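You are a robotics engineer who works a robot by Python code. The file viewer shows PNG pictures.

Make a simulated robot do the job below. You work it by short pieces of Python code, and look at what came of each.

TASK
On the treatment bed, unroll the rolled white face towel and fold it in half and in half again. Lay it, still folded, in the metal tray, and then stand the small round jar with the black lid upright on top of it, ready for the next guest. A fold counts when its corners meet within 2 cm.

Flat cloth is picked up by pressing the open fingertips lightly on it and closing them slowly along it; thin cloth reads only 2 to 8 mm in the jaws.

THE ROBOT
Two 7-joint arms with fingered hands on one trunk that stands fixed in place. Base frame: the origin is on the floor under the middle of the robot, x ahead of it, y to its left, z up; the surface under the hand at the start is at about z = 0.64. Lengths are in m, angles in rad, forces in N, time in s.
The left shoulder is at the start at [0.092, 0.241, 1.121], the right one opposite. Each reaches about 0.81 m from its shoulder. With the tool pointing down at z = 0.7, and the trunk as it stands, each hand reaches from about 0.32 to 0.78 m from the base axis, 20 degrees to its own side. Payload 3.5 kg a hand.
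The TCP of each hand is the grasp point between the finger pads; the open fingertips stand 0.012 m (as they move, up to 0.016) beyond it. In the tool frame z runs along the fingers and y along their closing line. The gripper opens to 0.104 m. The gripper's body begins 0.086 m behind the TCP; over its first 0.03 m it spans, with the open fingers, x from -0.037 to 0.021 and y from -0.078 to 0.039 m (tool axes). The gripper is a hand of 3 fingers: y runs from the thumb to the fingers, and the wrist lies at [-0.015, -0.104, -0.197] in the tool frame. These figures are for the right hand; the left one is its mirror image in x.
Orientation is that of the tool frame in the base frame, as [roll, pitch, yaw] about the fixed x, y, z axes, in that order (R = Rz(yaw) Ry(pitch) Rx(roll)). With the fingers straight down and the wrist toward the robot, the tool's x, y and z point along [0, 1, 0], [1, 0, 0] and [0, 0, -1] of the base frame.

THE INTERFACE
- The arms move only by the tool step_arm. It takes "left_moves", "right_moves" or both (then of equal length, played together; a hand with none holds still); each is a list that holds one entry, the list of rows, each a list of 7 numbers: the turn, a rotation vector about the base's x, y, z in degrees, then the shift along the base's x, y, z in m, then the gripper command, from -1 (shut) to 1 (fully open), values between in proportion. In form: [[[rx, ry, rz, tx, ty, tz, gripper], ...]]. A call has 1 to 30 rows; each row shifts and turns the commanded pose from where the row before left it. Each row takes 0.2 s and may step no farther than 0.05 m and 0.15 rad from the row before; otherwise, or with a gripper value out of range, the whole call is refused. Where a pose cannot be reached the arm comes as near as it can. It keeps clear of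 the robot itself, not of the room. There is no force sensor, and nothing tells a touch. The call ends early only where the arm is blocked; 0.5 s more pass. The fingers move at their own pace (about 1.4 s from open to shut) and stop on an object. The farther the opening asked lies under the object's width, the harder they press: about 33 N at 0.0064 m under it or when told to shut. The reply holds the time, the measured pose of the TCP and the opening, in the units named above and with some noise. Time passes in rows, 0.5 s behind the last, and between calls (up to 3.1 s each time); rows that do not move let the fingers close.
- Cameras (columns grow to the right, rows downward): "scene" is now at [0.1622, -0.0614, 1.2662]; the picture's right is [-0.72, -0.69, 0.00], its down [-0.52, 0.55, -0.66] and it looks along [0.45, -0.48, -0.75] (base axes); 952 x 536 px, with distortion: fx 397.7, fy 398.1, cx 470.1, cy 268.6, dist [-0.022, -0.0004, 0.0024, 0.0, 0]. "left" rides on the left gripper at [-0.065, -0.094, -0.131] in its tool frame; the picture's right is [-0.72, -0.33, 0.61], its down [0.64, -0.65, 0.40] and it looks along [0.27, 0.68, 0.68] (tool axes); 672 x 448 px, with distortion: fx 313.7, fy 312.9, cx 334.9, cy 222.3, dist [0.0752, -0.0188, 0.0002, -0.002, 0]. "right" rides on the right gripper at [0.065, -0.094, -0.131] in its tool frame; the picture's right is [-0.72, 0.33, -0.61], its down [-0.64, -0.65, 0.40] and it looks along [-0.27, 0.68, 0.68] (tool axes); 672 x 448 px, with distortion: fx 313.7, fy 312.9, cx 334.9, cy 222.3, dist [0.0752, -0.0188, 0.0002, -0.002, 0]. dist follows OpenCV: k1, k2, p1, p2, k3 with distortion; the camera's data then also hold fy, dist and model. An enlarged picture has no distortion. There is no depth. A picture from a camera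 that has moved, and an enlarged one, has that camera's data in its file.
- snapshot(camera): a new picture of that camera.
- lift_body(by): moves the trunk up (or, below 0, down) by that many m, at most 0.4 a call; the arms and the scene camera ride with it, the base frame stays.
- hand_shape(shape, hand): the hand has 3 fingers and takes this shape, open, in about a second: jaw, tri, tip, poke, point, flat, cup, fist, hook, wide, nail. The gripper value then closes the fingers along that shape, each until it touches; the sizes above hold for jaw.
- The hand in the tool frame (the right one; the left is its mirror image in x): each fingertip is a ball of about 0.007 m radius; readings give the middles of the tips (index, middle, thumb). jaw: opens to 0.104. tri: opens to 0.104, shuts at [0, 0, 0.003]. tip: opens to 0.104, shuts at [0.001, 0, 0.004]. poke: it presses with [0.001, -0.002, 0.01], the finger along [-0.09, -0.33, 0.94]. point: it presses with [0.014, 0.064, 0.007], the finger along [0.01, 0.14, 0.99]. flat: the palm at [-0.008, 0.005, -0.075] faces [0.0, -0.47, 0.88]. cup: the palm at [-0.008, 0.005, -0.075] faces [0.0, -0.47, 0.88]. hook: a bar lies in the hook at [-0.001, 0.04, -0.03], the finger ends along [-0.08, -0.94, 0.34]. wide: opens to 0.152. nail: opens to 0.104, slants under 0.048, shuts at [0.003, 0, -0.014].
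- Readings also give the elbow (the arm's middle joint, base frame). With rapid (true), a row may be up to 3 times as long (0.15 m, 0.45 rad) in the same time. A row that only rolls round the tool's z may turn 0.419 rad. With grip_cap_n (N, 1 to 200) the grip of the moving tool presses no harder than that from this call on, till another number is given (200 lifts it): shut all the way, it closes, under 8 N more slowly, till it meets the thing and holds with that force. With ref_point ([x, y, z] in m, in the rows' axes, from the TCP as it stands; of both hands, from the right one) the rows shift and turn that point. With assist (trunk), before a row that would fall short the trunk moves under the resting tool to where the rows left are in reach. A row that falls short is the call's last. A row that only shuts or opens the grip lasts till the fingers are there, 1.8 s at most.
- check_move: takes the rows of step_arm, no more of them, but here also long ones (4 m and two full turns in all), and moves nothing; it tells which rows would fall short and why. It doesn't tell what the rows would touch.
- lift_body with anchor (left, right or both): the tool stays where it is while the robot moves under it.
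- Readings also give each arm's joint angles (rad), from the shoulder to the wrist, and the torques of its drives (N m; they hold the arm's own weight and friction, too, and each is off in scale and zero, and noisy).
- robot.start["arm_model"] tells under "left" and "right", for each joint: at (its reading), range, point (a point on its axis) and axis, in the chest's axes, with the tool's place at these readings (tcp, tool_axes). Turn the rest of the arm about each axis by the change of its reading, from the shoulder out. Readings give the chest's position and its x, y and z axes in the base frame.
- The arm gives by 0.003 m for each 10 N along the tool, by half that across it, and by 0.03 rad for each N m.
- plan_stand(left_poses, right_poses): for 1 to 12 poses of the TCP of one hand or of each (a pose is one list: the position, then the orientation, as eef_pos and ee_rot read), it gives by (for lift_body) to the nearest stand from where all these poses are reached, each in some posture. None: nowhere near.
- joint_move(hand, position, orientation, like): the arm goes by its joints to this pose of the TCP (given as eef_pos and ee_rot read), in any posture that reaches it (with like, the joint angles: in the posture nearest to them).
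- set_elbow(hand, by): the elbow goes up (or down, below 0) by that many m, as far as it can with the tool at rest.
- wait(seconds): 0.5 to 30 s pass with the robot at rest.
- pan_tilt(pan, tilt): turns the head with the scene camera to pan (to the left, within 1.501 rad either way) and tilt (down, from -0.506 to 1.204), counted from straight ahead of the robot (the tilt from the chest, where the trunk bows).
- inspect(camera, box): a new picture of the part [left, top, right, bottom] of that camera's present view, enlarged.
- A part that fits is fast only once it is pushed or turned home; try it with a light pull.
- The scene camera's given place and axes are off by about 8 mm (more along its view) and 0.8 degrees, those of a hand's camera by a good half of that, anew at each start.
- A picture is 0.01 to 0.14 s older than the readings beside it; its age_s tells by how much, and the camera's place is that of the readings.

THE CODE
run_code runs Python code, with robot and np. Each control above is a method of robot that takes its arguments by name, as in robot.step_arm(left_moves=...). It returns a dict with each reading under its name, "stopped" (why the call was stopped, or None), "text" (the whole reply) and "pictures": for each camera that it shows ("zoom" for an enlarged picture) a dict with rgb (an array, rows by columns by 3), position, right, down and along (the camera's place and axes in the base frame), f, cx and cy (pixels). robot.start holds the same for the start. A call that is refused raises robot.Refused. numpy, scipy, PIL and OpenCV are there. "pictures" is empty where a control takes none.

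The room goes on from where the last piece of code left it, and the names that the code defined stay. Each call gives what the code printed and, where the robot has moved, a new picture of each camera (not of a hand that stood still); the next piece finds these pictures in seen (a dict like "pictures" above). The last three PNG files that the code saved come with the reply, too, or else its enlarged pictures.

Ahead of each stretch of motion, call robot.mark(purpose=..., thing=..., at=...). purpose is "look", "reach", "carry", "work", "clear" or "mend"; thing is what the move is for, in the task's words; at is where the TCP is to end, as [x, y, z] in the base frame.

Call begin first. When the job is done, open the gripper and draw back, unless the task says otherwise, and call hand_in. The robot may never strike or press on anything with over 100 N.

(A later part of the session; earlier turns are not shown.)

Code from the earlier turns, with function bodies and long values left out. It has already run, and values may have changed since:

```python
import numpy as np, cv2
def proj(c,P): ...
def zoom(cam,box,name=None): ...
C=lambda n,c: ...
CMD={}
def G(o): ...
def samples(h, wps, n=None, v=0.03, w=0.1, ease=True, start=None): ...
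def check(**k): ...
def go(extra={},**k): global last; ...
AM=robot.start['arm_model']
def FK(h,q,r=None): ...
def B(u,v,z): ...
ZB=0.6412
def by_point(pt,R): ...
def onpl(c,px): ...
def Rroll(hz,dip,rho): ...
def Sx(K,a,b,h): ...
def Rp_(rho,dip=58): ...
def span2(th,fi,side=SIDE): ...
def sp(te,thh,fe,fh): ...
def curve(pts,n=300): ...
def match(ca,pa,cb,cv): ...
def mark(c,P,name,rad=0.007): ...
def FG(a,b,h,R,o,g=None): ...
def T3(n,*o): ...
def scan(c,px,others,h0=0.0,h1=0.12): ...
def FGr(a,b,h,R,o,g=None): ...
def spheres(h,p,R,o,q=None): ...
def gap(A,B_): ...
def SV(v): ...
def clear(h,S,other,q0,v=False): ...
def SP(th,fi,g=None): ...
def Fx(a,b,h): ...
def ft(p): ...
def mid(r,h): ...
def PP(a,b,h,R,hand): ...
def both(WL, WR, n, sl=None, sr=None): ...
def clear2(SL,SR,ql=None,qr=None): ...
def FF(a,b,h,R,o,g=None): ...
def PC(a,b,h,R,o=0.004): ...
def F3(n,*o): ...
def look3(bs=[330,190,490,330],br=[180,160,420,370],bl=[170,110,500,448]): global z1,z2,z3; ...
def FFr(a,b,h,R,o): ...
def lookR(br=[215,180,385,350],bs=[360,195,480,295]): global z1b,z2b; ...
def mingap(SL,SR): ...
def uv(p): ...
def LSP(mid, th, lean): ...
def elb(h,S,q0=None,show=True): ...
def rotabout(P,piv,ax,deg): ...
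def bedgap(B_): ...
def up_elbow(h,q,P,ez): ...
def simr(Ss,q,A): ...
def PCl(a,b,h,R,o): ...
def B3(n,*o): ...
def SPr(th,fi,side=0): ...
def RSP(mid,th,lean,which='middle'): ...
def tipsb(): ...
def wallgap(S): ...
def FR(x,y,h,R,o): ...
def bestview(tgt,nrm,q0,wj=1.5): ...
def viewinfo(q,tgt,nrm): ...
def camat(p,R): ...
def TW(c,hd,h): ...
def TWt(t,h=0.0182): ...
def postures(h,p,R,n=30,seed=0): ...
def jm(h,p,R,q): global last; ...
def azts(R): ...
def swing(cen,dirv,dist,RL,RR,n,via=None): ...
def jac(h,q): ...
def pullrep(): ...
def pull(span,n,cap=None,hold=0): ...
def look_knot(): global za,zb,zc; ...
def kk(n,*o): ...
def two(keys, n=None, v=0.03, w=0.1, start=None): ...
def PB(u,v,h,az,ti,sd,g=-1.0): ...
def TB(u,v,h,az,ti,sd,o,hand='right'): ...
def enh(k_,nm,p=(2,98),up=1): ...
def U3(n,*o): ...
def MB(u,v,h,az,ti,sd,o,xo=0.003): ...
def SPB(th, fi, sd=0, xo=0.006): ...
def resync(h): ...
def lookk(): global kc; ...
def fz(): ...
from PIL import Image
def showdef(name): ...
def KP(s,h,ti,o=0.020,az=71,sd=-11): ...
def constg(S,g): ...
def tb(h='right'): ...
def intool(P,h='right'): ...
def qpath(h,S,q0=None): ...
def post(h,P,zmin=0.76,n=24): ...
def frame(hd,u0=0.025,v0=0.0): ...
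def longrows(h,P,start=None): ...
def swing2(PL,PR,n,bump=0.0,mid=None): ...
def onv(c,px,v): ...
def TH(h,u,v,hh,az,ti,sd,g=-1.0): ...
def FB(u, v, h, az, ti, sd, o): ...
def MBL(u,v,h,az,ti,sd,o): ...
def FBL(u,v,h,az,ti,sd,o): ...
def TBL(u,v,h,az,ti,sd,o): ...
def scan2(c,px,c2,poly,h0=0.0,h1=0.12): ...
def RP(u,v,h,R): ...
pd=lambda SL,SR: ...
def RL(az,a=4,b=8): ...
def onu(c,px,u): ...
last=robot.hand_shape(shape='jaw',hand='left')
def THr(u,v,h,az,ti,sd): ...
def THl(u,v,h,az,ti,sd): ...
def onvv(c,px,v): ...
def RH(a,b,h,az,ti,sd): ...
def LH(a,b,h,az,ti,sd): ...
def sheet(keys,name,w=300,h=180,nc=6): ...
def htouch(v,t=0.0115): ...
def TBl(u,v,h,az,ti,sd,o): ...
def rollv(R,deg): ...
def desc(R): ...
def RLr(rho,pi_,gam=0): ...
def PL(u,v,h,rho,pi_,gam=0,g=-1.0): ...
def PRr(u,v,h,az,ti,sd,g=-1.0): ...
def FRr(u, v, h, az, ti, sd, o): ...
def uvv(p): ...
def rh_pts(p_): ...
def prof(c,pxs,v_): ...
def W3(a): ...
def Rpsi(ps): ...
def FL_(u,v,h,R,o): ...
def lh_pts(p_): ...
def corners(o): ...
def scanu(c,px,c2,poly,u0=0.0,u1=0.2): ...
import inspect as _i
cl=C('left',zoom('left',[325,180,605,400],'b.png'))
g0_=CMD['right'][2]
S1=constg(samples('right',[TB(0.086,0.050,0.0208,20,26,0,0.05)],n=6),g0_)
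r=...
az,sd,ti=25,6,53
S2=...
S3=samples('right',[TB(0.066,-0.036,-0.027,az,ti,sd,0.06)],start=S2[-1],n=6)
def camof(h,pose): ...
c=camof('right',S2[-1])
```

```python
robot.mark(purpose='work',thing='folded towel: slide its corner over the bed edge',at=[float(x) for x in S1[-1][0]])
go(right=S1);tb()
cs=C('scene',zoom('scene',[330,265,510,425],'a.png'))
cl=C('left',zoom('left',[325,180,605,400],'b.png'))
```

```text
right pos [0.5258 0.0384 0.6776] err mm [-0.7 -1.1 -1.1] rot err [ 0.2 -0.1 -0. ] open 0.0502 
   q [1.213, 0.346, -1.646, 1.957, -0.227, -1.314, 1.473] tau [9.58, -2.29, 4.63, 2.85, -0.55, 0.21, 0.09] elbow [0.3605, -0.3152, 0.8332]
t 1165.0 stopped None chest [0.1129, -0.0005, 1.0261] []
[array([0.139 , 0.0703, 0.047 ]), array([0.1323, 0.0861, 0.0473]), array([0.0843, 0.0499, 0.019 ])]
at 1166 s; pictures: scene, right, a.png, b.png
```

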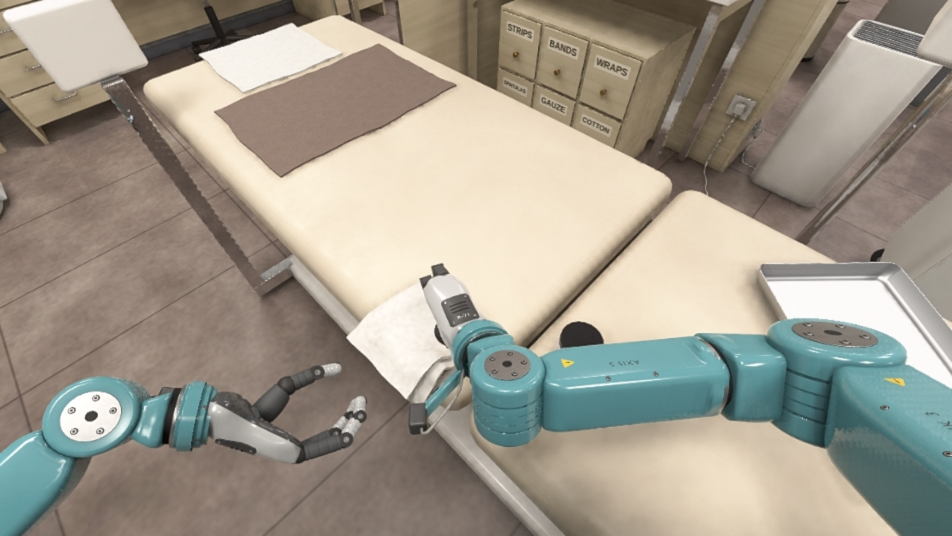

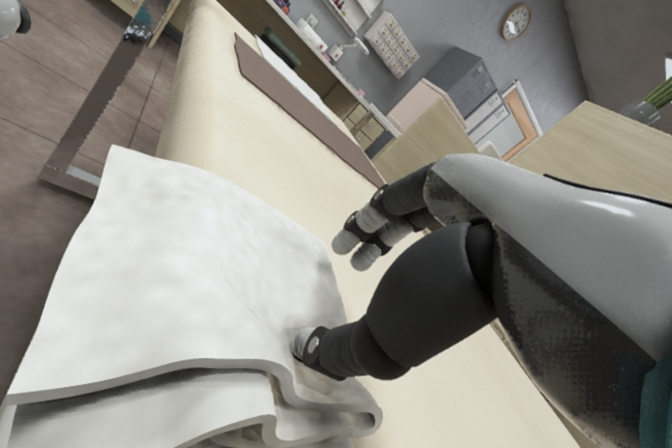

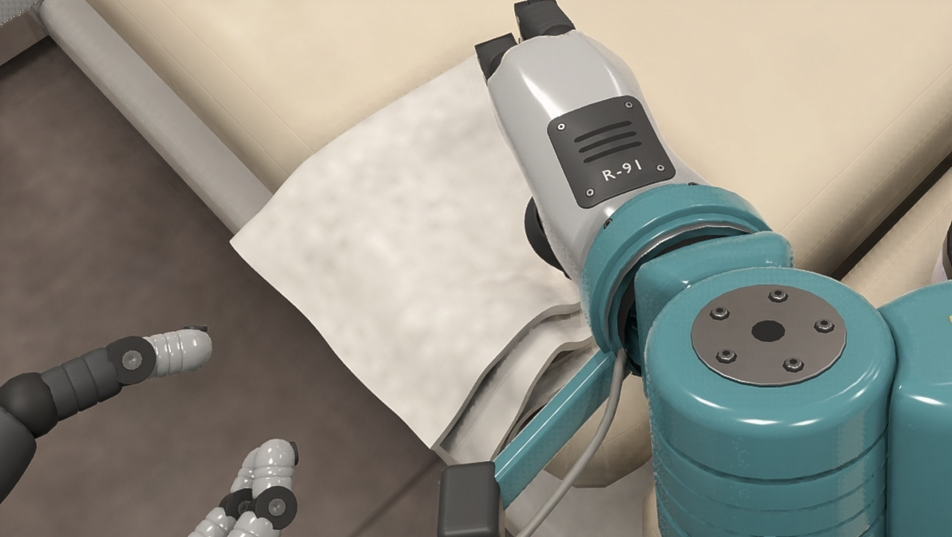

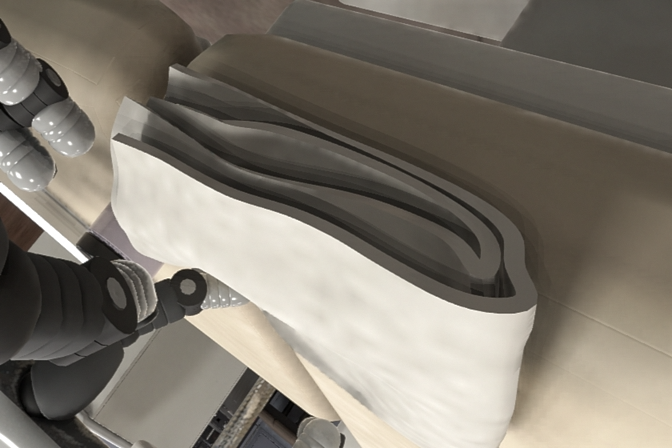

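```python
for k,px,u in (('K2',(170,67),0.047),('K4',(149,100),0.048),('K3',(124,97),0.039),('K1',(116,135),0.057)):
    print(k,uv(onu(cl,px,u)).round(4))
U3('K1',(cl,(116,135)),(cs,(433,446)))
U3('crease',(cl,(533,308)),(cs,(231,242)))
```

```text
K2 [ 0.047  -0.0378 -0.0275]
K4 [ 0.048  -0.0357 -0.0104]
K3 [ 0.039  -0.0392 -0.0054]
K1 [ 0.057  -0.047   0.0136]
K1 [ 0.0587 -0.0478  0.0142] [0.0007, 0.0007]
crease [ 0.197  -0.0469  0.0017] [0.0007, 0.0007]
at 1166 s; pictures: none, as the robot has not moved
```

```python
print(CMD['right'][0].round(4),CMD['left'][0].round(4),last['clock'])
def LT(u,v,h,rho=94,pi_=12,o=0.036):
    # left pose by the upper (middle) fingertip
    R=RLr(rho,pi_,0);return (B(u,v,ZB+h)-R@np.array([0.011,o/2+0.007,0.004]),R,G(o))
print(desc(RLr(94,12,0)))
az,sd,ti=25,6,53
SR=samples('right',[TB(0.085,0.048,0.044,20,28,1,0.055),TB(0.036,-0.036,0.048,az,46,sd,0.068),TB(0.020,-0.044,0.012,az,ti,sd,0.07),TB(0.020,-0.042,-0.010,az,ti,sd,0.07)],n=20)
SL=samples('left',[LT(0.102,-0.092,0.0,102,13),LT(0.102,-0.072,-0.034)],n=20)
check(left=SL,right=SR);mingap(SL,SR)
for h,S in(('left',SL),('right',SR)):
    Q,er,ez=qpath(h,S);print(h,Q[-1].round(2),round(er,4),round(ez,3))
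# later states
SL2=samples('left',[LT(0.102,-0.0345,-0.036),LT(0.102,-0.046,0.0)],start=SL[-1],n=8)
SR2=samples('right',[TB(0.068,-0.031,-0.012,az,ti,sd,0.07),TB(0.070,-0.031,0.0,az,ti,sd,0.016)],start=SR[-1],n=8)
mingap(SL+SL2+[SL2[-1]]*8,SR+[SR[-1]]*8+SR2)
print(lh_pts(SL2[3])[:,2].min(), (lh_pts(SL2[3])[:,2]-lh_pts(SL2[3])[:,3]).round(3))
cl2=C('left',zoom('left',[360,195,460,270],'b.png'))
```

```text
[0.5265 0.0395 0.6787] [0.4094 0.1538 0.6907] 1165.0
x [-0.07  0.21  0.98] y [-1.   -0.01 -0.07] z [ 0.    0.98 -0.21]
left hand would fall short: row 7, 9, 11, 12, 13, 14, 15, 16, 17 (row 7: joint 7 at its end (1 is at the shoulder); short by 0.005 m and 0.017 rad; another posture of the arm reaches the last pose; with assist the robot looks for a place from which the rows are in reach)
left fingertips at the last pose, as now bent (base frame): [[0.424, 0.129, 0.592], [0.426, 0.125, 0.608], [0.46, 0.164, 0.601]]
right fingertips at the last pose, as now bent (base frame): [[0.426, 0.07, 0.69], [0.434, 0.056, 0.689], [0.392, 0.048, 0.638]]
gap 0.071 jar 0.113
left [ 0.12  0.26  0.1   1.71  1.57 -1.48 -2.99] 0.0117 0.73
right [ 0.96  0.38 -1.97  1.94 -1.15 -1.37  1.84] 0.0 0.781
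gap 0.017 jar 0.113
-0.0739699013627807 [-0.06  -0.059 -0.059 -0.059 -0.058 -0.058 -0.058 -0.055 -0.052 -0.049 -0.043 -0.043 -0.042 -0.042 -0.037 -0.033 -0.033 -0.03  -0.027 -0.024 -0.05
 -0.049 -0.048 -0.048 -0.046 -0.044 -0.045 -0.043 -0.041 -0.039 -0.049 -0.044 -0.039 -0.035 -0.03  -0.037 -0.029 -0.022 -0.098 -0.066 -0.034]
at 1166 s; pictures: scene, b.png
```

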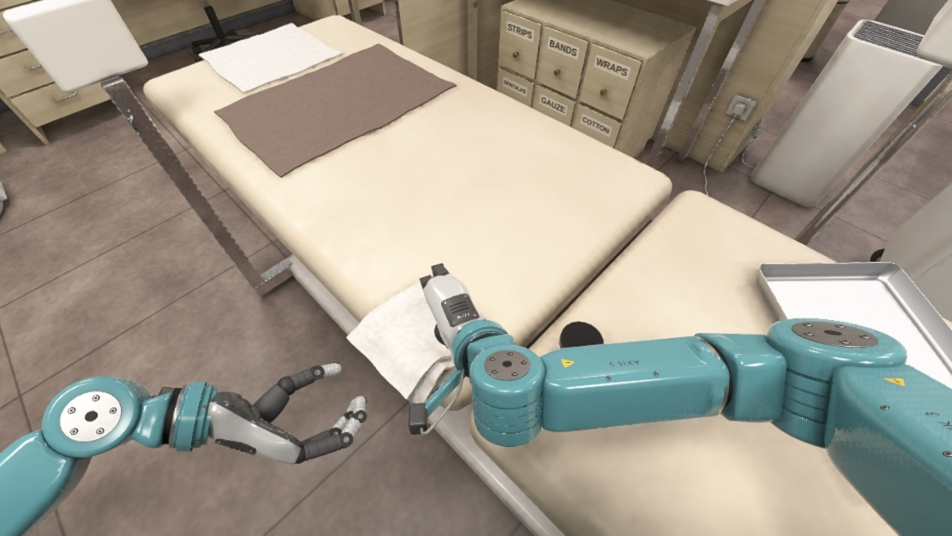

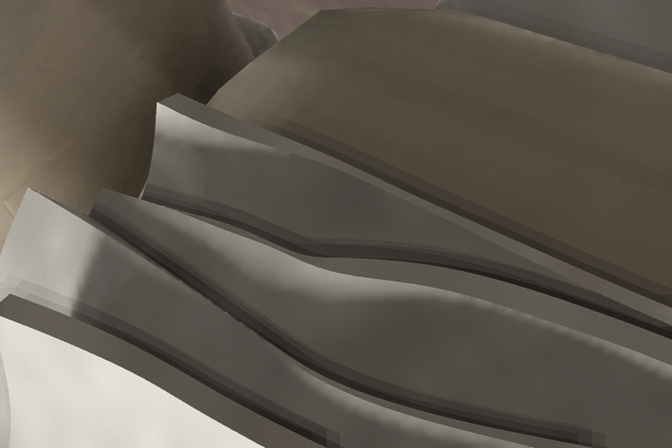

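```python
def LT(u,v,h,rho=94,pi_=12,gam=0,o=0.036):
    R=RLr(rho,pi_,gam);return (B(u,v,ZB+h)-R@np.array([0.011,o/2+0.007,0.004]),R,G(o))
print(np.array(AM['left']['range']).round(2).tolist())
for rho in (90,116,135):
  for pi_ in (12,25):
    for gam in (0,-20,20):
        SL=samples('left',[LT(0.102,-0.072,-0.034,rho,pi_,gam),LT(0.102,-0.035,-0.036,rho,pi_,gam)],n=10)
        Q,er,ez=qpath('left',SL);print(rho,pi_,gam,Q[-1].round(2),'q7min',Q[:,6].min().round(2),round(er,4),round(ez,3))
```

```text
[[-1.15, 2.97], [-0.4, 2.57], [-2.57, 2.57], [0.03, 2.51], [-2.86, 2.86], [-2.01, 2.01], [-3.0, 3.0]]
90 12 0 [ 0.2   0.22  0.05  1.6   1.57 -1.45 -2.99] q7min -2.99 0.011 0.724
90 12 -20 [ 0.44  0.26 -0.05  1.39  1.57 -1.73 -2.99] q7min -2.99 0.0188 0.731
90 12 20 [-0.04  0.18  0.02  1.8   1.57 -1.04 -2.99] q7min -2.99 0.0081 0.732
90 25 0 [ 0.25  0.46 -0.21  1.65  1.67 -1.23 -2.84] q7min -2.99 0.0 0.746
90 25 -20 [ 0.5   0.33 -0.17  1.35  1.57 -1.68 -2.99] q7min -2.99 0.0019 0.74
90 25 20 [ 0.03  0.55 -0.29  1.88  1.62 -0.71 -2.69] q7min -2.99 0.0 0.761
116 12 0 [ 0.31  0.73 -0.52  1.86  1.57 -0.86 -2.99] q7min -2.99 0.0115 0.783
116 12 -20 [ 0.52  0.64 -0.53  1.75  1.57 -1.25 -2.99] q7min -2.99 0.0244 0.777
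116 12 20 [ 0.13  0.76 -0.56  1.95  1.47 -0.42 -2.9 ] q7min -2.99 0.0028 0.791
116 25 0 [ 0.33  0.6  -0.39  1.83  1.44 -1.15 -2.87] q7min -2.99 0.0003 0.766
116 25 -20 [ 0.62  0.64 -0.61  1.66  1.57 -1.35 -2.99] q7min -2.99 0.0091 0.78
116 25 20 [ 0.11  0.58 -0.34  2.03  1.12 -0.87 -2.52] q7min -2.98 0.0 0.762
135 12 0 [ 0.95  1.03 -1.45  1.95  1.57 -0.3  -2.99] q7min -2.99 0.0054 0.788
135 12 -20 [ 1.23  0.97 -1.65  1.94  1.57 -0.48 -2.99] q7min -2.99 0.0185 0.781
135 12 20 [ 0.    0.5  -0.31  2.09  0.9  -0.8  -2.82] q7min -2.99 0.0001 0.756
135 25 0 [ 0.38  0.65 -0.49  1.96  1.18 -1.15 -2.87] q7min -2.99 0.0 0.774
135 25 -20 [ 1.04  0.88 -1.27  1.84  1.57 -0.92 -2.99] q7min -2.99 0.0085 0.794
135 25 20 [ 0.17  0.55 -0.4   2.13  0.81 -1.06 -2.5 ] q7min -2.97 0.0 0.756
at 1166 s; pictures: none, as the robot has not moved
```

```python
for rho,pi_,gam,o in ((90,28,0,0.036),(95,24,10,0.036),(105,22,12,0.02),(135,25,5,0.1),(160,22,5,0.08),(175,15,5,0.07),(175,25,0,0.07)):
    SL=samples('left',[LT(0.102,-0.095,0.0,(rho+116)/2,(pi_+15)/2+4,gam,o),LT(0.102,-0.072,-0.034,rho,pi_,gam,o),LT(0.102,-0.035,-0.036,rho,pi_,gam,o),LT(0.102,-0.047,0.0,rho,pi_,gam,o)],n=20)
    print('---',rho,pi_,gam,o);r=check(left=SL)
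    Q,er,ez=qpath('left',SL);print(Q[-1].round(2),'q7min',Q[:,6].min().round(2),round(er,4),round(ez,3))
    P=lh_pts(LT(0.102,-0.035,-0.036,rho,pi_,gam,o));print('mid finger',P[10:13,:3].round(3).tolist(),'index',P[0,:3].round(3),'thumb',P[20,:3].round(3),'cam',P[-3,:3].round(3))
```

```text
--- 90 28 0 0.036
every row is in reach
left fingertips at the last pose, as now bent (base frame): [[0.438, 0.113, 0.627], [0.444, 0.108, 0.642], [0.475, 0.149, 0.633]]
[ 0.27  0.68 -0.34  1.82  1.78 -1.07 -2.68] q7min -2.98 0.0 0.766
mid finger [[0.102, -0.035, -0.036], [0.096, -0.043, -0.032], [0.089, -0.051, -0.028]] index [ 0.102 -0.043 -0.051] thumb [ 0.152 -0.041 -0.045] cam [ 0.221 -0.19  -0.04 ]
--- 95 24 10 0.036
every row is in reach
left fingertips at the last pose, as now bent (base frame): [[0.439, 0.113, 0.627], [0.443, 0.108, 0.642], [0.469, 0.153, 0.637]]
[ 0.12  0.66 -0.28  1.94  1.67 -0.89 -2.69] q7min -2.98 0.0 0.763
mid finger [[0.102, -0.035, -0.036], [0.094, -0.042, -0.033], [0.086, -0.049, -0.03]] index [ 0.102 -0.042 -0.051] thumb [ 0.151 -0.047 -0.042] cam [ 0.199 -0.204 -0.041]
--- 105 22 12 0.02
every row is in reach
left fingertips at the last pose, as now bent (base frame): [[0.436, 0.109, 0.625], [0.439, 0.102, 0.641], [0.466, 0.146, 0.643]]
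[ 0.1   0.67 -0.3   2.02  1.5  -0.86 -2.68] q7min -2.98 0.0 0.764
mid finger [[0.102, -0.035, -0.036], [0.094, -0.042, -0.034], [0.086, -0.05, -0.032]] index [ 0.105 -0.042 -0.051] thumb [ 0.137 -0.044 -0.037] cam [ 0.197 -0.2   -0.027]
--- 135 25 5 0.1
every row is in reach
left fingertips at the last pose, as now bent (base frame): [[0.469, 0.132, 0.652], [0.465, 0.119, 0.663], [0.501, 0.146, 0.689]]
[ 0.42  0.75 -0.43  2.11  1.22 -1.18 -2.67] q7min -2.98 0.0 0.783
mid finger [[0.102, -0.035, -0.036], [0.097, -0.045, -0.036], [0.091, -0.054, -0.037]] index [ 0.114 -0.041 -0.047] thumb [ 0.193 -0.013  0.03 ] cam [ 0.253 -0.149  0.069]
--- 160 22 5 0.08
every row is in reach
left fingertips at the last pose, as now bent (base frame): [[0.463, 0.122, 0.656], [0.454, 0.108, 0.662], [0.484, 0.12, 0.703]]
[ 0.4   0.7  -0.53  2.29  0.79 -1.3  -2.74] q7min -2.98 0.0 0.772
mid finger [[0.102, -0.035, -0.036], [0.099, -0.045, -0.038], [0.096, -0.056, -0.041]] index [ 0.118 -0.039 -0.041] thumb [ 0.147 -0.008  0.043] cam [ 0.214 -0.13   0.113]
--- 175 15 5 0.07
every row is in reach
left fingertips at the last pose, as now bent (base frame): [[0.458, 0.12, 0.657], [0.448, 0.106, 0.659], [0.467, 0.111, 0.707]]
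[ 0.24  0.65 -0.53  2.38  0.47 -1.23 -2.92] q7min -2.98 0.0 0.761
mid finger [[0.102, -0.035, -0.036], [0.101, -0.045, -0.04], [0.099, -0.056, -0.044]] index [ 0.119 -0.037 -0.037] thumb [ 0.122 -0.016  0.044] cam [ 0.181 -0.139  0.123]
--- 175 25 0 0.07
every row is in reach
left fingertips at the last pose, as now bent (base frame): [[0.461, 0.117, 0.656], [0.45, 0.104, 0.658], [0.475, 0.101, 0.703]]
[ 0.49  0.66 -0.66  2.33  0.63 -1.45 -2.88] q7min -2.98 0.0 0.771
mid finger [[0.102, -0.035, -0.036], [0.101, -0.046, -0.038], [0.101, -0.057, -0.04]] index [ 0.119 -0.036 -0.037] thumb [ 0.12  -0.001  0.039] cam [ 0.19  -0.103  0.138]
at 1166 s; pictures: scene
```

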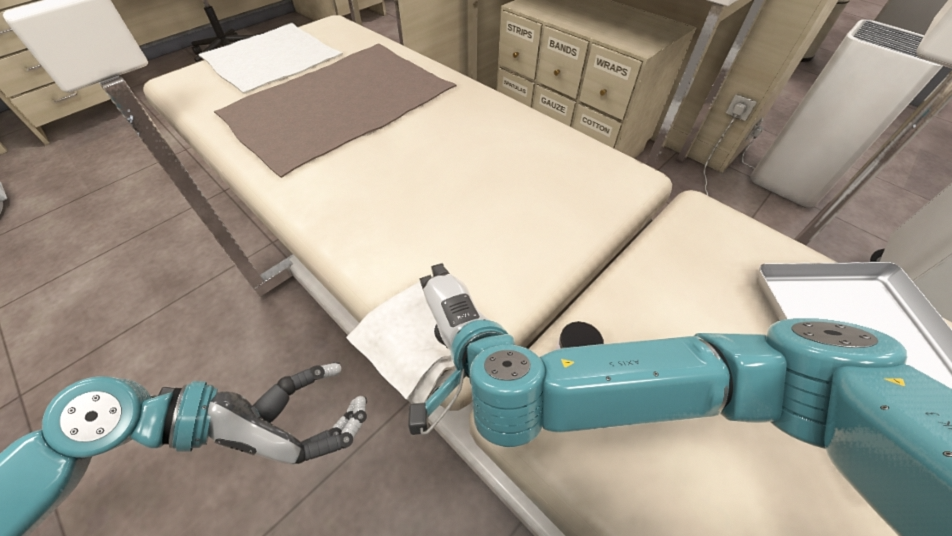

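```python
LA=(155,22,5,0.082)
SL=samples('left',[LT(0.100,-0.090,0.002,136,21,3,0.062),LT(0.102,-0.062,-0.038,*LA)],n=13)
r=check(left=SL);mingap(SL,[CMD['right']]*len(SL))
P=np.array([lh_pts(s) for s in SL]);print('thumb path',P[::3,20,:3].round(3).tolist())
cl_old=cl;cl2_old=cl2
if 'every row' in r['text']:
    robot.mark(purpose='reach',thing='hem of the folded towel (to raise it for the pinch)',at=[float(x) for x in SL[-1][0]])
    go(left=SL);tb('left')
    sn=robot.snapshot(camera='left')['pictures']['left'];cf=C('left',sn)
    print(proj(cf,B(0.048,-0.039,ZB-0.027)),proj(cf,B(0.12,-0.039,ZB-0.024)))
```

```text
every row is in reach
left fingertips at the last pose, as now bent (base frame): [[0.453, 0.134, 0.617], [0.445, 0.121, 0.623], [0.476, 0.136, 0.662]]
gap 0.076 jar 0.112
thumb path [[0.136, -0.096, 0.059], [0.151, -0.089, 0.052], [0.162, -0.076, 0.046], [0.161, -0.054, 0.041], [0.155, -0.037, 0.039]]
left pos [0.4592 0.135  0.6417] err mm [ 0.5 -1.1  1. ] rot err [ 0.1 -0.4  0.3] open 0.0836 
   q [0.318, 0.745, -0.531, 2.199, 0.845, -1.124, -2.787] tau [4.84, 4.07, 4.21, 4.37, 0.18, 0.42, -0.29] elbow [0.1571, 0.4332, 0.7892]
t 1168.5 stopped None chest [0.1129, -0.0006, 1.0261] []
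[array([ 0.1167, -0.0648, -0.043 ]), array([ 0.102 , -0.0608, -0.0366]), array([ 0.1548, -0.036 ,  0.0407])]
[[257.2955 278.7205]] [[336.1504 263.7074]]
at 1169 s; pictures: scene, left
```

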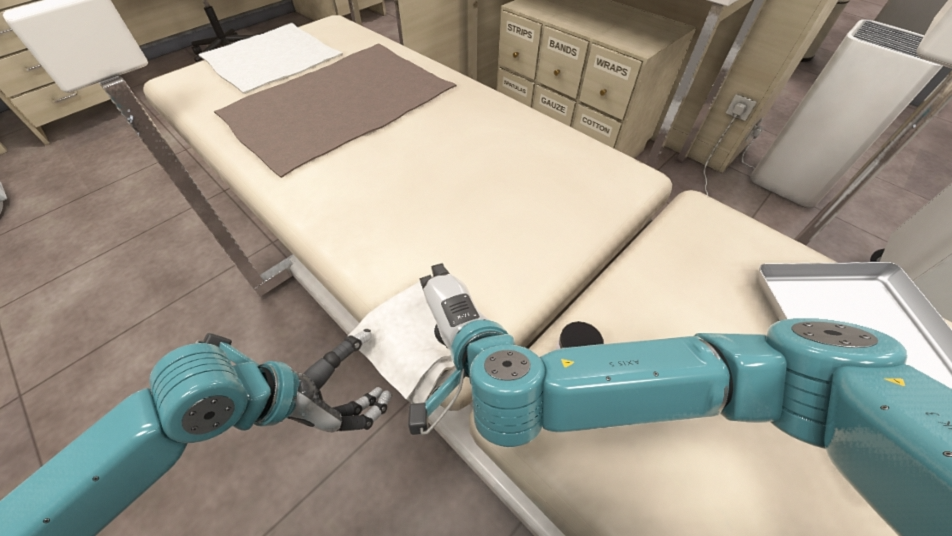

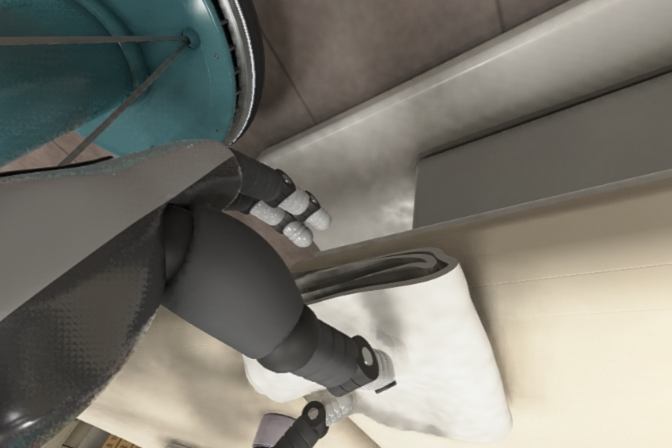

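```python
cl=C('left',zoom('left',[280,200,480,333],'b.png'))
im=Image.fromarray(cl_old['rgb']).resize((1344,896),Image.LANCZOS);im.save('a.png')
```

```text
at 1169 s; pictures: b.png, a.png
```

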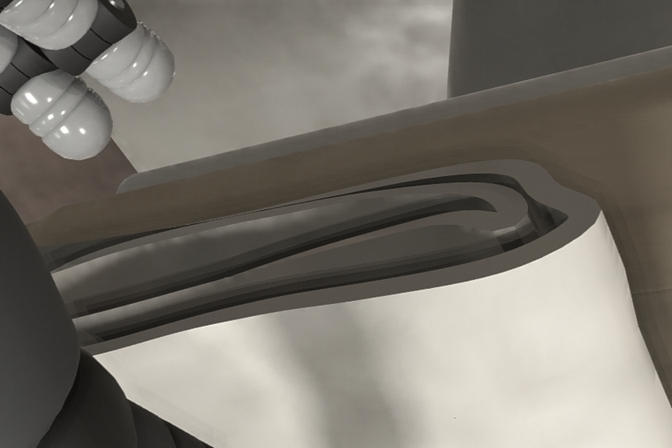

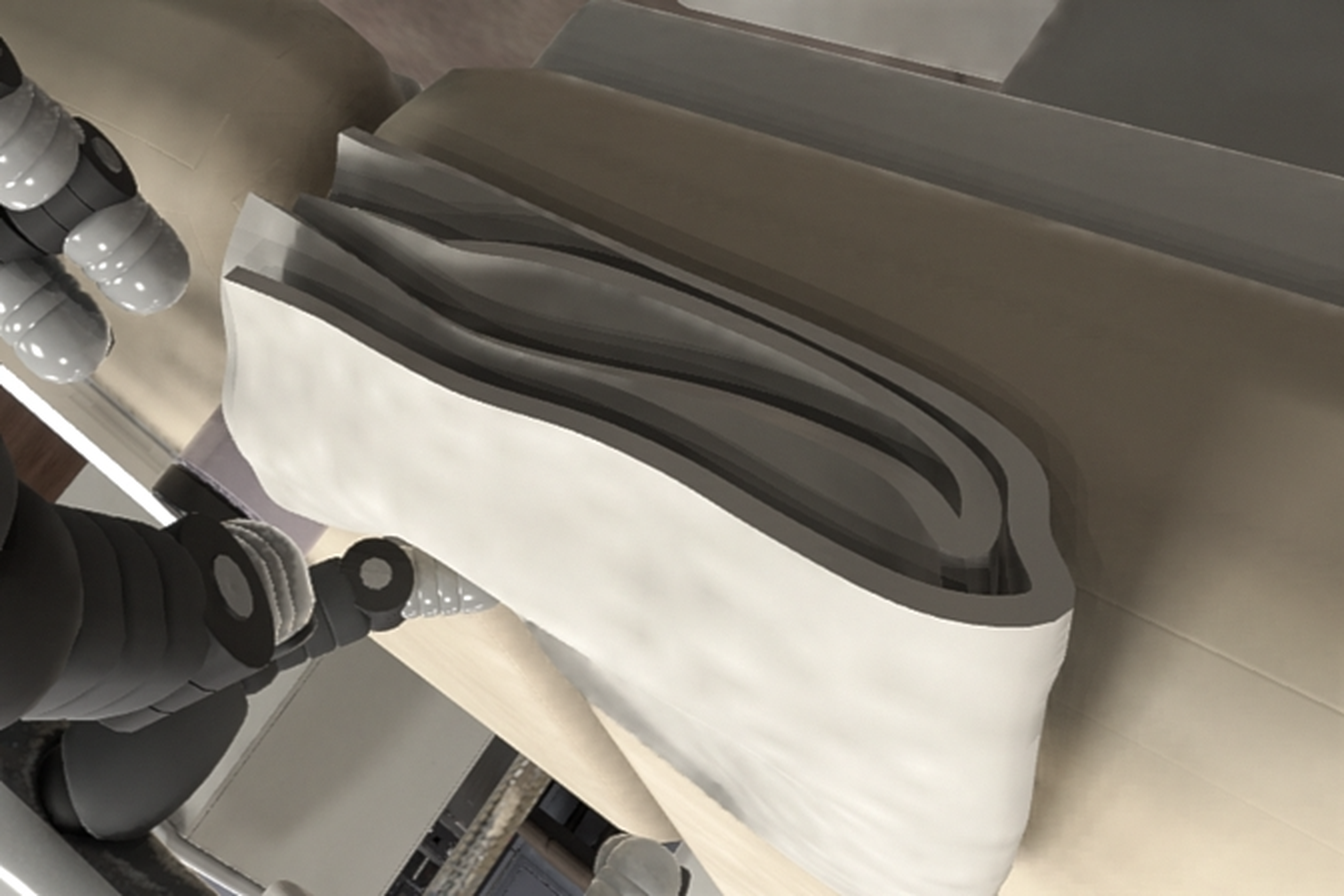

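```python
old=np.array([(354,128),(450,168),(560,218),(700,280),(820,331),(930,380),(1000,425)])/2
new=np.array([(48,254),(120,237),(200,219),(300,199),(400,177),(470,161)],float)
def curve_tri(ca,pa,cb,pb,us):
    # points of two polylines cut with planes u=const, intersected in that plane
    out=[]
    for u in us:
        Ls=[]
        for c,pp in((ca,pa),(cb,pb)):
            t=np.linspace(-0.5,len(pp)-0.5,200)
            from scipy.interpolate import interp1d
            PP=interp1d(np.arange(len(pp)),pp,axis=0,fill_value='extrapolate')(t)
            Ls.append(np.array([uv(onu(c,tuple(q),u))[1:] for q in PP]))
        d=np.linalg.norm(Ls[0][:,None]-Ls[1][None],axis=2);i,j=np.unravel_index(d.argmin(),d.shape)
        print('u %.3f'%u,((Ls[0][i]+Ls[1][j])/2).round(4),'miss %.4f'%d[i,j],i,j)
curve_tri(cl_old,old,cl,new,[0.08,0.10,0.115,0.13,0.15,0.165])
```

```text
u 0.080 [-0.0293 -0.0329] miss 0.0003 53 26
u 0.100 [-0.0319 -0.0304] miss 0.0005 72 55
u 0.115 [-0.0319 -0.03  ] miss 0.0004 86 80
u 0.130 [-0.0341 -0.0279] miss 0.0004 100 100
u 0.150 [-0.0346 -0.027 ] miss 0.0005 127 131
u 0.165 [-0.0359 -0.0257] miss 0.0003 151 159
at 1169 s; pictures: none, as the robot has not moved
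```

```python
SR=constg(samples('right',[TB(0.086,0.059,0.0208,20,26,0,0.05)],n=7),g0_)
SL=constg(samples('left',[LT(0.102,-0.050,-0.041,*LA),LT(0.102,-0.036,-0.040,*LA)],n=7),CMD['left'][2])
r=check(left=SL,right=SR)
if 'every row' in r['text']:
    robot.mark(purpose='work',thing='folded towel: set its overhang and get under the hem',at=[float(x) for x in SL[-1][0]])
    go(left=SL,right=SR);tb('left');tb()
    cl=C('left',zoom('left',[240,160,480,320],'b.png'))
    cs=C('scene',zoom('scene',[330,265,510,425],'a.png'))
```

```text
every row is in reach
left fingertips at the last pose, as now bent (base frame): [[0.459, 0.114, 0.596], [0.452, 0.1, 0.603], [0.507, 0.121, 0.68]]
right fingertips at the last pose, as now bent (base frame): [[0.558, 0.049, 0.689], [0.564, 0.033, 0.689], [0.505, 0.023, 0.661]]
left pos [0.479  0.1164 0.6402] err mm [ 1.6 -1.7  1.5] rot err [ 0.1 -0.2  0.3] open 0.0836 
   q [0.401, 0.672, -0.578, 2.136, 0.822, -1.161, -2.78] tau [5.69, 3.42, 4.24, 3.92, 0.19, 0.45, -0.31] elbow [0.1742, 0.415, 0.7804]
right pos [0.5321 0.0342 0.6785] err mm [-0.9  0.9 -0.2] rot err [ 0.2 -0.1 -0.2] open 0.0502 
   q [1.218, 0.365, -1.635, 1.955, -0.218, -1.293, 1.47] tau [10.26, -0.81, 4.98, 2.77, -0.72, -0.01, 0.01] elbow [0.3572, -0.3219, 0.8401]
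t 1170.2 stopped None chest [0.1128, -0.0005, 1.0261] []
[array([ 0.117 , -0.0377, -0.0445]), array([ 0.1023, -0.0338, -0.038 ]), array([ 0.1553, -0.0087,  0.0391])]
[array([0.1404, 0.0778, 0.0479]), array([0.1336, 0.0936, 0.0482]), array([0.0859, 0.0564, 0.02  ])]
at 1170 s; pictures: scene, right, left, b.png, a.png
```

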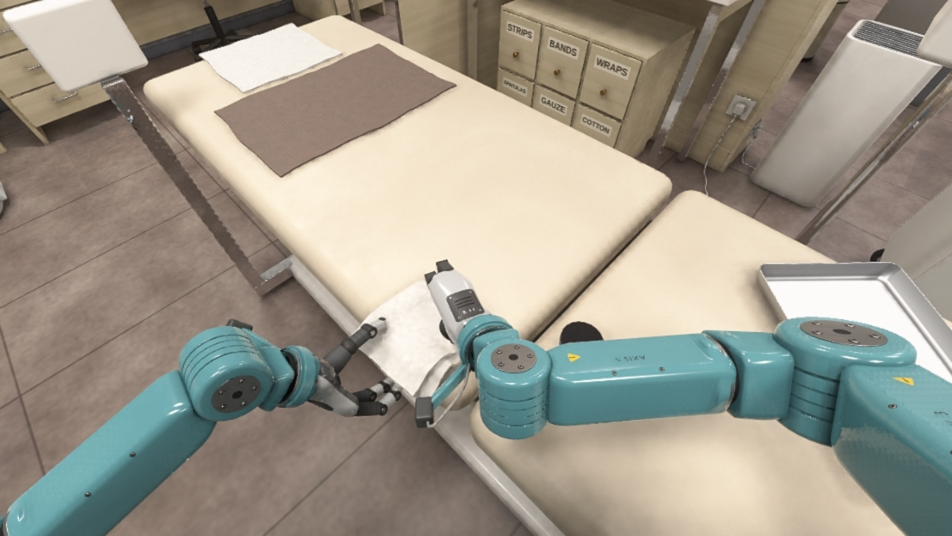

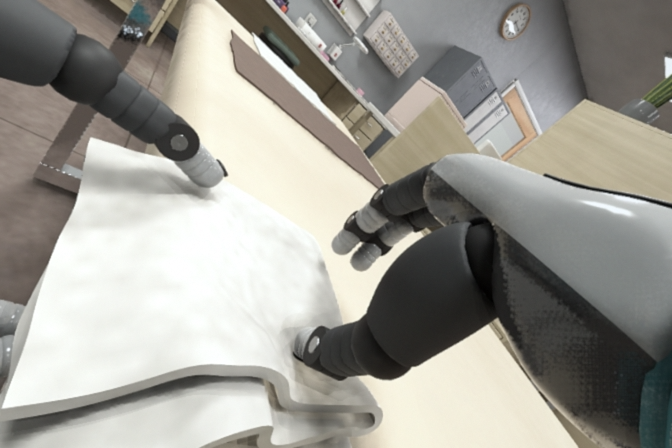

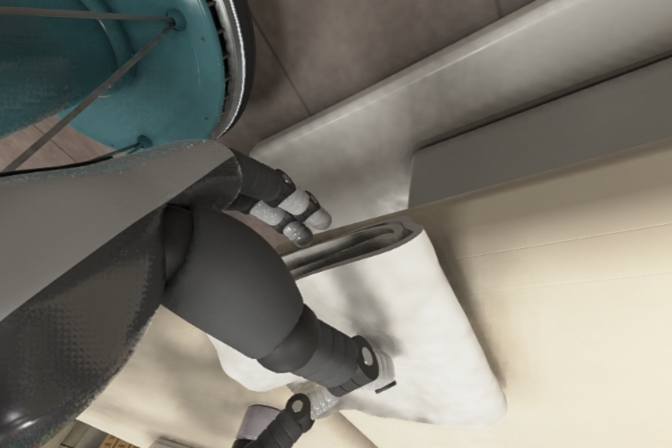

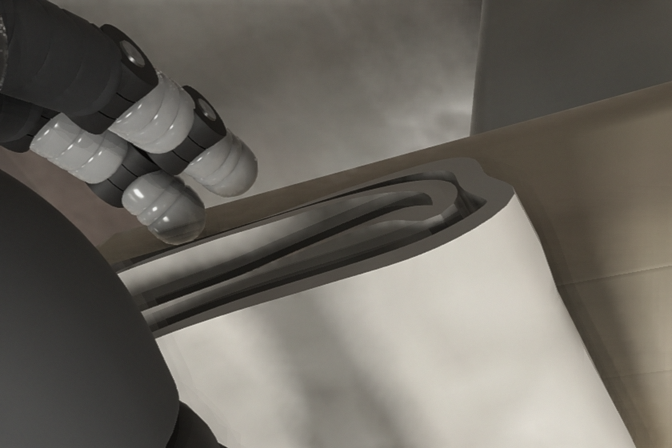

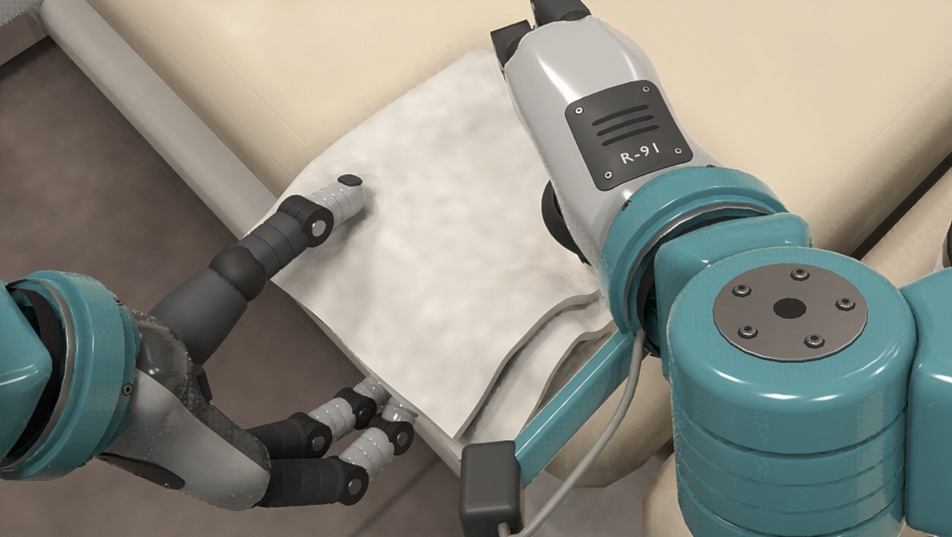

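```python
az,sd,ti=25,6,53
SR=samples('right',[TB(0.085,0.056,0.044,20,28,1,0.055),TB(0.034,-0.032,0.050,az,46,sd,0.068),TB(0.018,-0.042,0.014,az,ti,sd,0.07),TB(0.018,-0.041,-0.008,az,ti,sd,0.07)],n=17)
r=check(right=SR);g_=mingap([CMD['left']]*len(SR),SR)
if 'every row' in r['text'] and g_>0.015:
    robot.mark(purpose='reach',thing='four-ply corner of the folded towel',at=[float(x) for x in SR[-1][0]])
    go(right=SR);tb()
    cs=C('scene',zoom('scene',[330,265,510,425],'a.png'))
    sn=robot.snapshot(camera='right')['pictures']['right'];cf=C('right',sn)
    q=proj(cf,B(0.06,-0.038,ZB-0.008))[0];print(q)
    bx=[int(q[0]-90),int(q[1]-60),int(q[0]+90),int(q[1]+60)];print(bx)
    cr=C('right',zoom('right',bx,'b.png'))
```

```text
every row is in reach
right fingertips at the last pose, as now bent (base frame): [[0.425, 0.068, 0.692], [0.433, 0.053, 0.691], [0.392, 0.046, 0.64]]
gap 0.060 jar 0.110
right pos [0.4082 0.0546 0.6685] err mm [-0.7  0.8 -0. ] rot err [-0.  -0.1 -0.4] open 0.0698 
   q [0.944, 0.389, -1.955, 1.951, -1.164, -1.363, 1.831] tau [6.25, -2.22, 3.59, 4.07, -0.82, -0.16, 0.1] elbow [0.2912, -0.3312, 0.7824]
t 1174.1 stopped None chest [0.1127, -0.0005, 1.0265] []
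[array([ 0.0676, -0.0293,  0.0585]), array([ 0.0624, -0.0128,  0.0577]), array([ 0.0168, -0.042 , -0.0094])]
[272.9329 320.497 ]
[182, 260, 362, 380]
at 1174 s; pictures: scene, right, a.png, b.png
```

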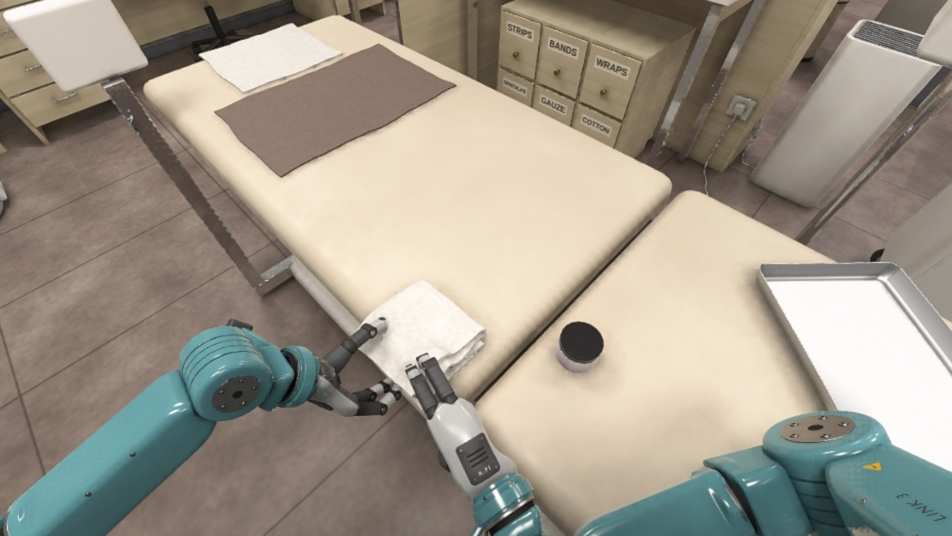

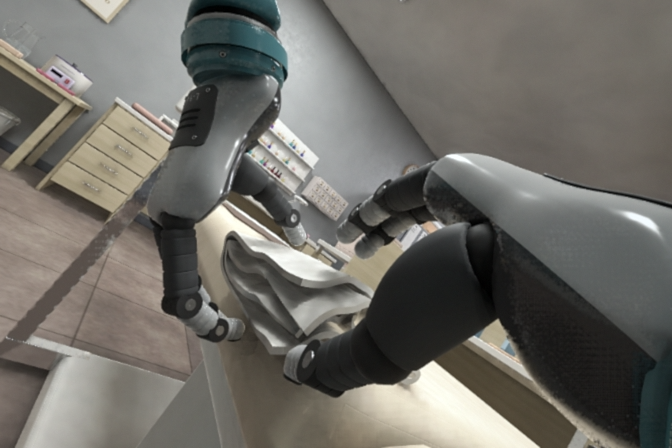

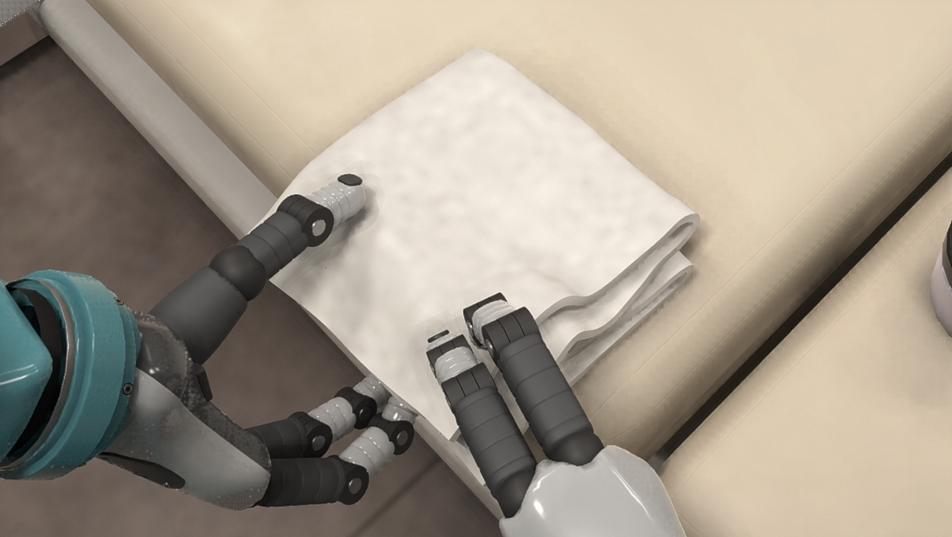

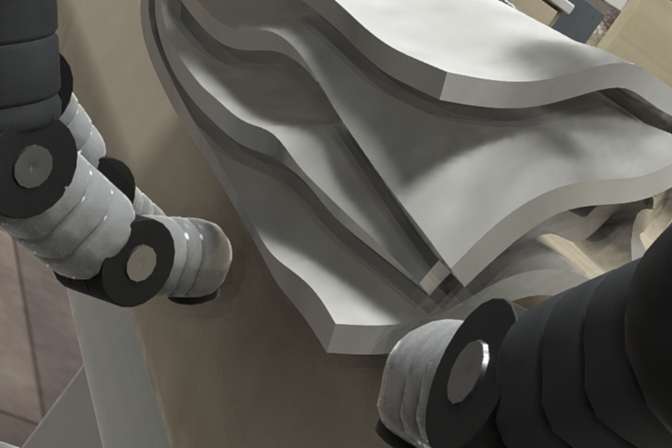

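```python
print(uv(np.array(cr['position'])).round(3))
for k,px,u in (('K2',(332,338),0.048),('K4',(440,295),0.049),('K3',(458,275),0.039),('K1',(443,85),0.058)):
    print(k,uv(onu(cr,px,u)).round(4),uv(onu(cr,px,u+0.003)).round(4))
U3('K1',(cr,(444,73)),(cs,(452,439)))
for px in ((328,351),(290,298),(255,248),(215,180),(180,120),(160,75)):
    print(px,[uv(onvv(cr,px,v)).round(4).tolist() for v in(-0.030,-0.034,-0.038)])
print('left tip px',proj(cr,B(0.1023,-0.0338,ZB-0.038)))
```

```text
[-0.1   -0.146  0.037]
K2 [ 0.048  -0.0352 -0.019 ] [ 0.051  -0.0329 -0.0202]
K4 [ 0.049  -0.0223 -0.0067] [ 0.052  -0.0198 -0.0075]
K3 [ 0.039  -0.0299 -0.0001] [ 0.042  -0.0275 -0.0008]
K1 [ 0.058  -0.039   0.0197] [ 0.061  -0.037   0.0193]
K1 [ 0.0537 -0.0423  0.0217] [0.0007, 0.0007]
(328, 351) [[0.0538, -0.03, -0.0233], [0.0485, -0.034, -0.0212], [0.0432, -0.038, -0.0191]]
(290, 298) [[0.0709, -0.03, -0.0245], [0.065, -0.034, -0.0224], [0.0591, -0.038, -0.0203]]
(255, 248) [[0.0894, -0.03, -0.0258], [0.0829, -0.034, -0.0236], [0.0763, -0.038, -0.0215]]
(215, 180) [[0.1172, -0.03, -0.0265], [0.1096, -0.034, -0.0243], [0.1021, -0.038, -0.0221]]
(180, 120) [[0.147, -0.03, -0.0271], [0.1385, -0.034, -0.0249], [0.1299, -0.038, -0.0227]]
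(160, 75) [[0.171, -0.03, -0.0263], [0.1616, -0.034, -0.0241], [0.1522, -0.038, -0.0219]]
left tip px [[179.4014 260.3179]]
at 1174 s; pictures: none, as the robot has not moved
```

```python
SL=constg(samples('left',[LT(0.100,-0.0345,-0.034,*LA),LT(0.099,-0.0372,-0.028,*LA),LT(0.098,-0.0402,-0.018,*LA)],n=7),CMD['left'][2])
robot.mark(purpose='work',thing='raise the hem of the folded towel',at=[float(x) for x in SL[-1][0]])
go(left=SL);tb('left')
cr=C('right',zoom('right',[182,245,362,365],'b.png'))
cl=C('left',zoom('left',[240,160,480,320],'a.png'))
```

```text
left pos [0.4738 0.1168 0.6631] err mm [ 2.2 -1.3  2.4] rot err [ 0.1 -0.2  0.2] open 0.0836 
   q [0.403, 0.682, -0.55, 2.21, 0.833, -1.222, -2.738] tau [5.67, 4.22, 4.49, 3.81, 0.34, 0.55, -0.4] elbow [0.1782, 0.4191, 0.7809]
t 1175.9 stopped None chest [0.1128, -0.0005, 1.0264] []
[array([ 0.1137, -0.0417, -0.0215]), array([ 0.0989, -0.0365, -0.0158]), array([ 0.152 , -0.0127,  0.062 ])]
at 1176 s; pictures: scene, left, b.png, a.png
```

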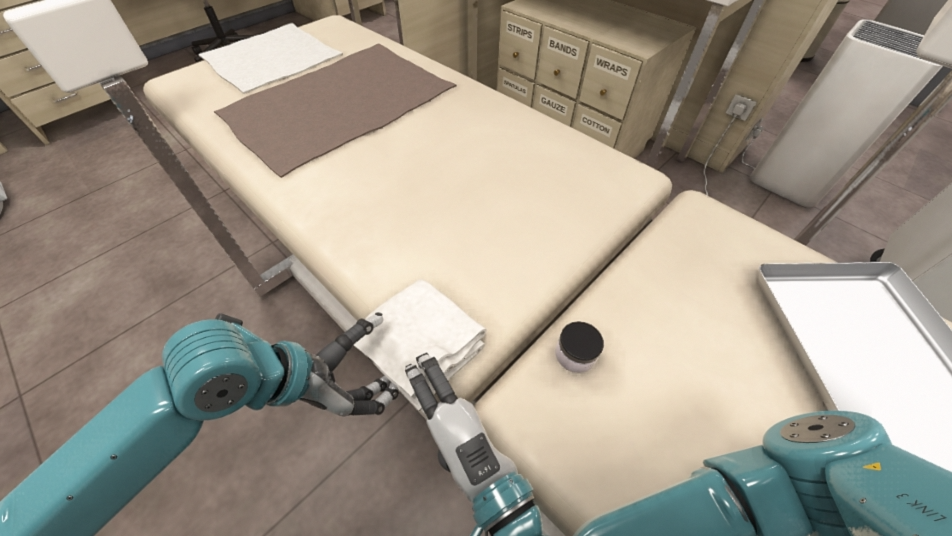

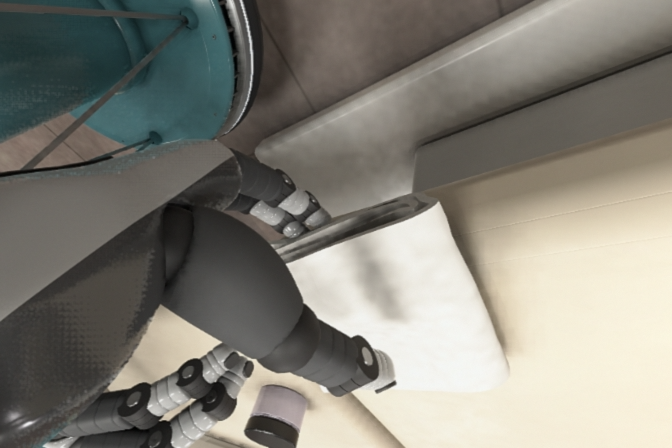

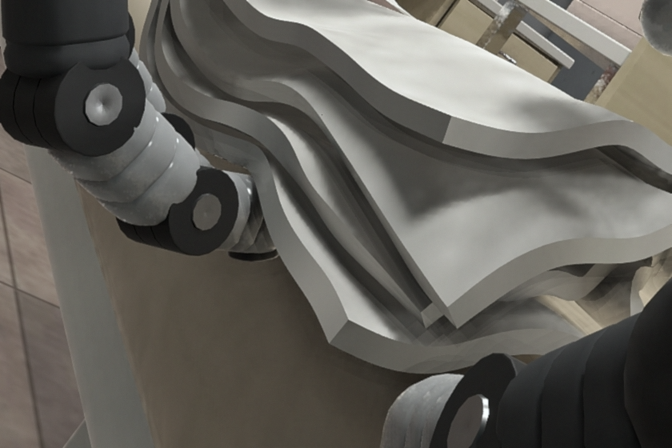

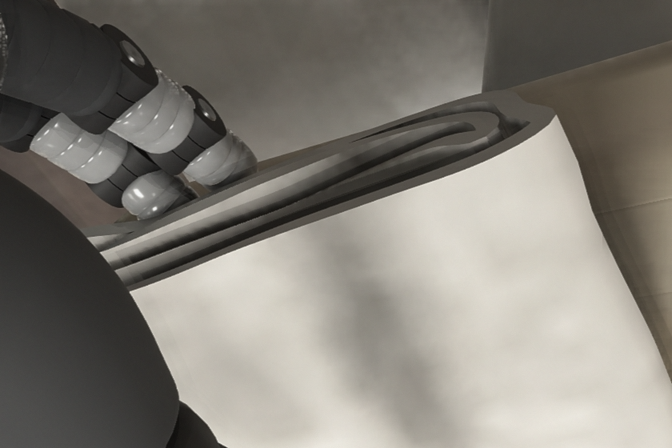

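```python
SL=constg(samples('left',[LT(0.097,-0.0425,-0.007,*LA),LT(0.097,-0.0405,0.007,*LA)],n=7),CMD['left'][2])
robot.mark(purpose='work',thing='raise the hem of the folded towel',at=[float(x) for x in SL[-1][0]])
go(left=SL);tb('left')
cr=C('right',zoom('right',[205,235,385,355],'b.png'))
cs=C('scene',zoom('scene',[330,265,510,425],'a.png'))
```

```text
left pos [0.472  0.1156 0.6876] err mm [ 1.3 -2.   1.9] rot err [ 0.1 -0.2  0.3] open 0.0837 
   q [0.442, 0.696, -0.536, 2.272, 0.86, -1.285, -2.684] tau [5.87, 4.25, 4.58, 3.93, 0.3, 0.48, -0.33] elbow [0.1834, 0.4228, 0.7835]
t 1177.7 stopped None chest [0.1128, -0.0005, 1.0264] []
[array([ 0.1115, -0.0422,  0.003 ]), array([ 0.0968, -0.0369,  0.0087]), array([ 0.1499, -0.0132,  0.0865])]
at 1178 s; pictures: scene, left, b.png, a.png
```

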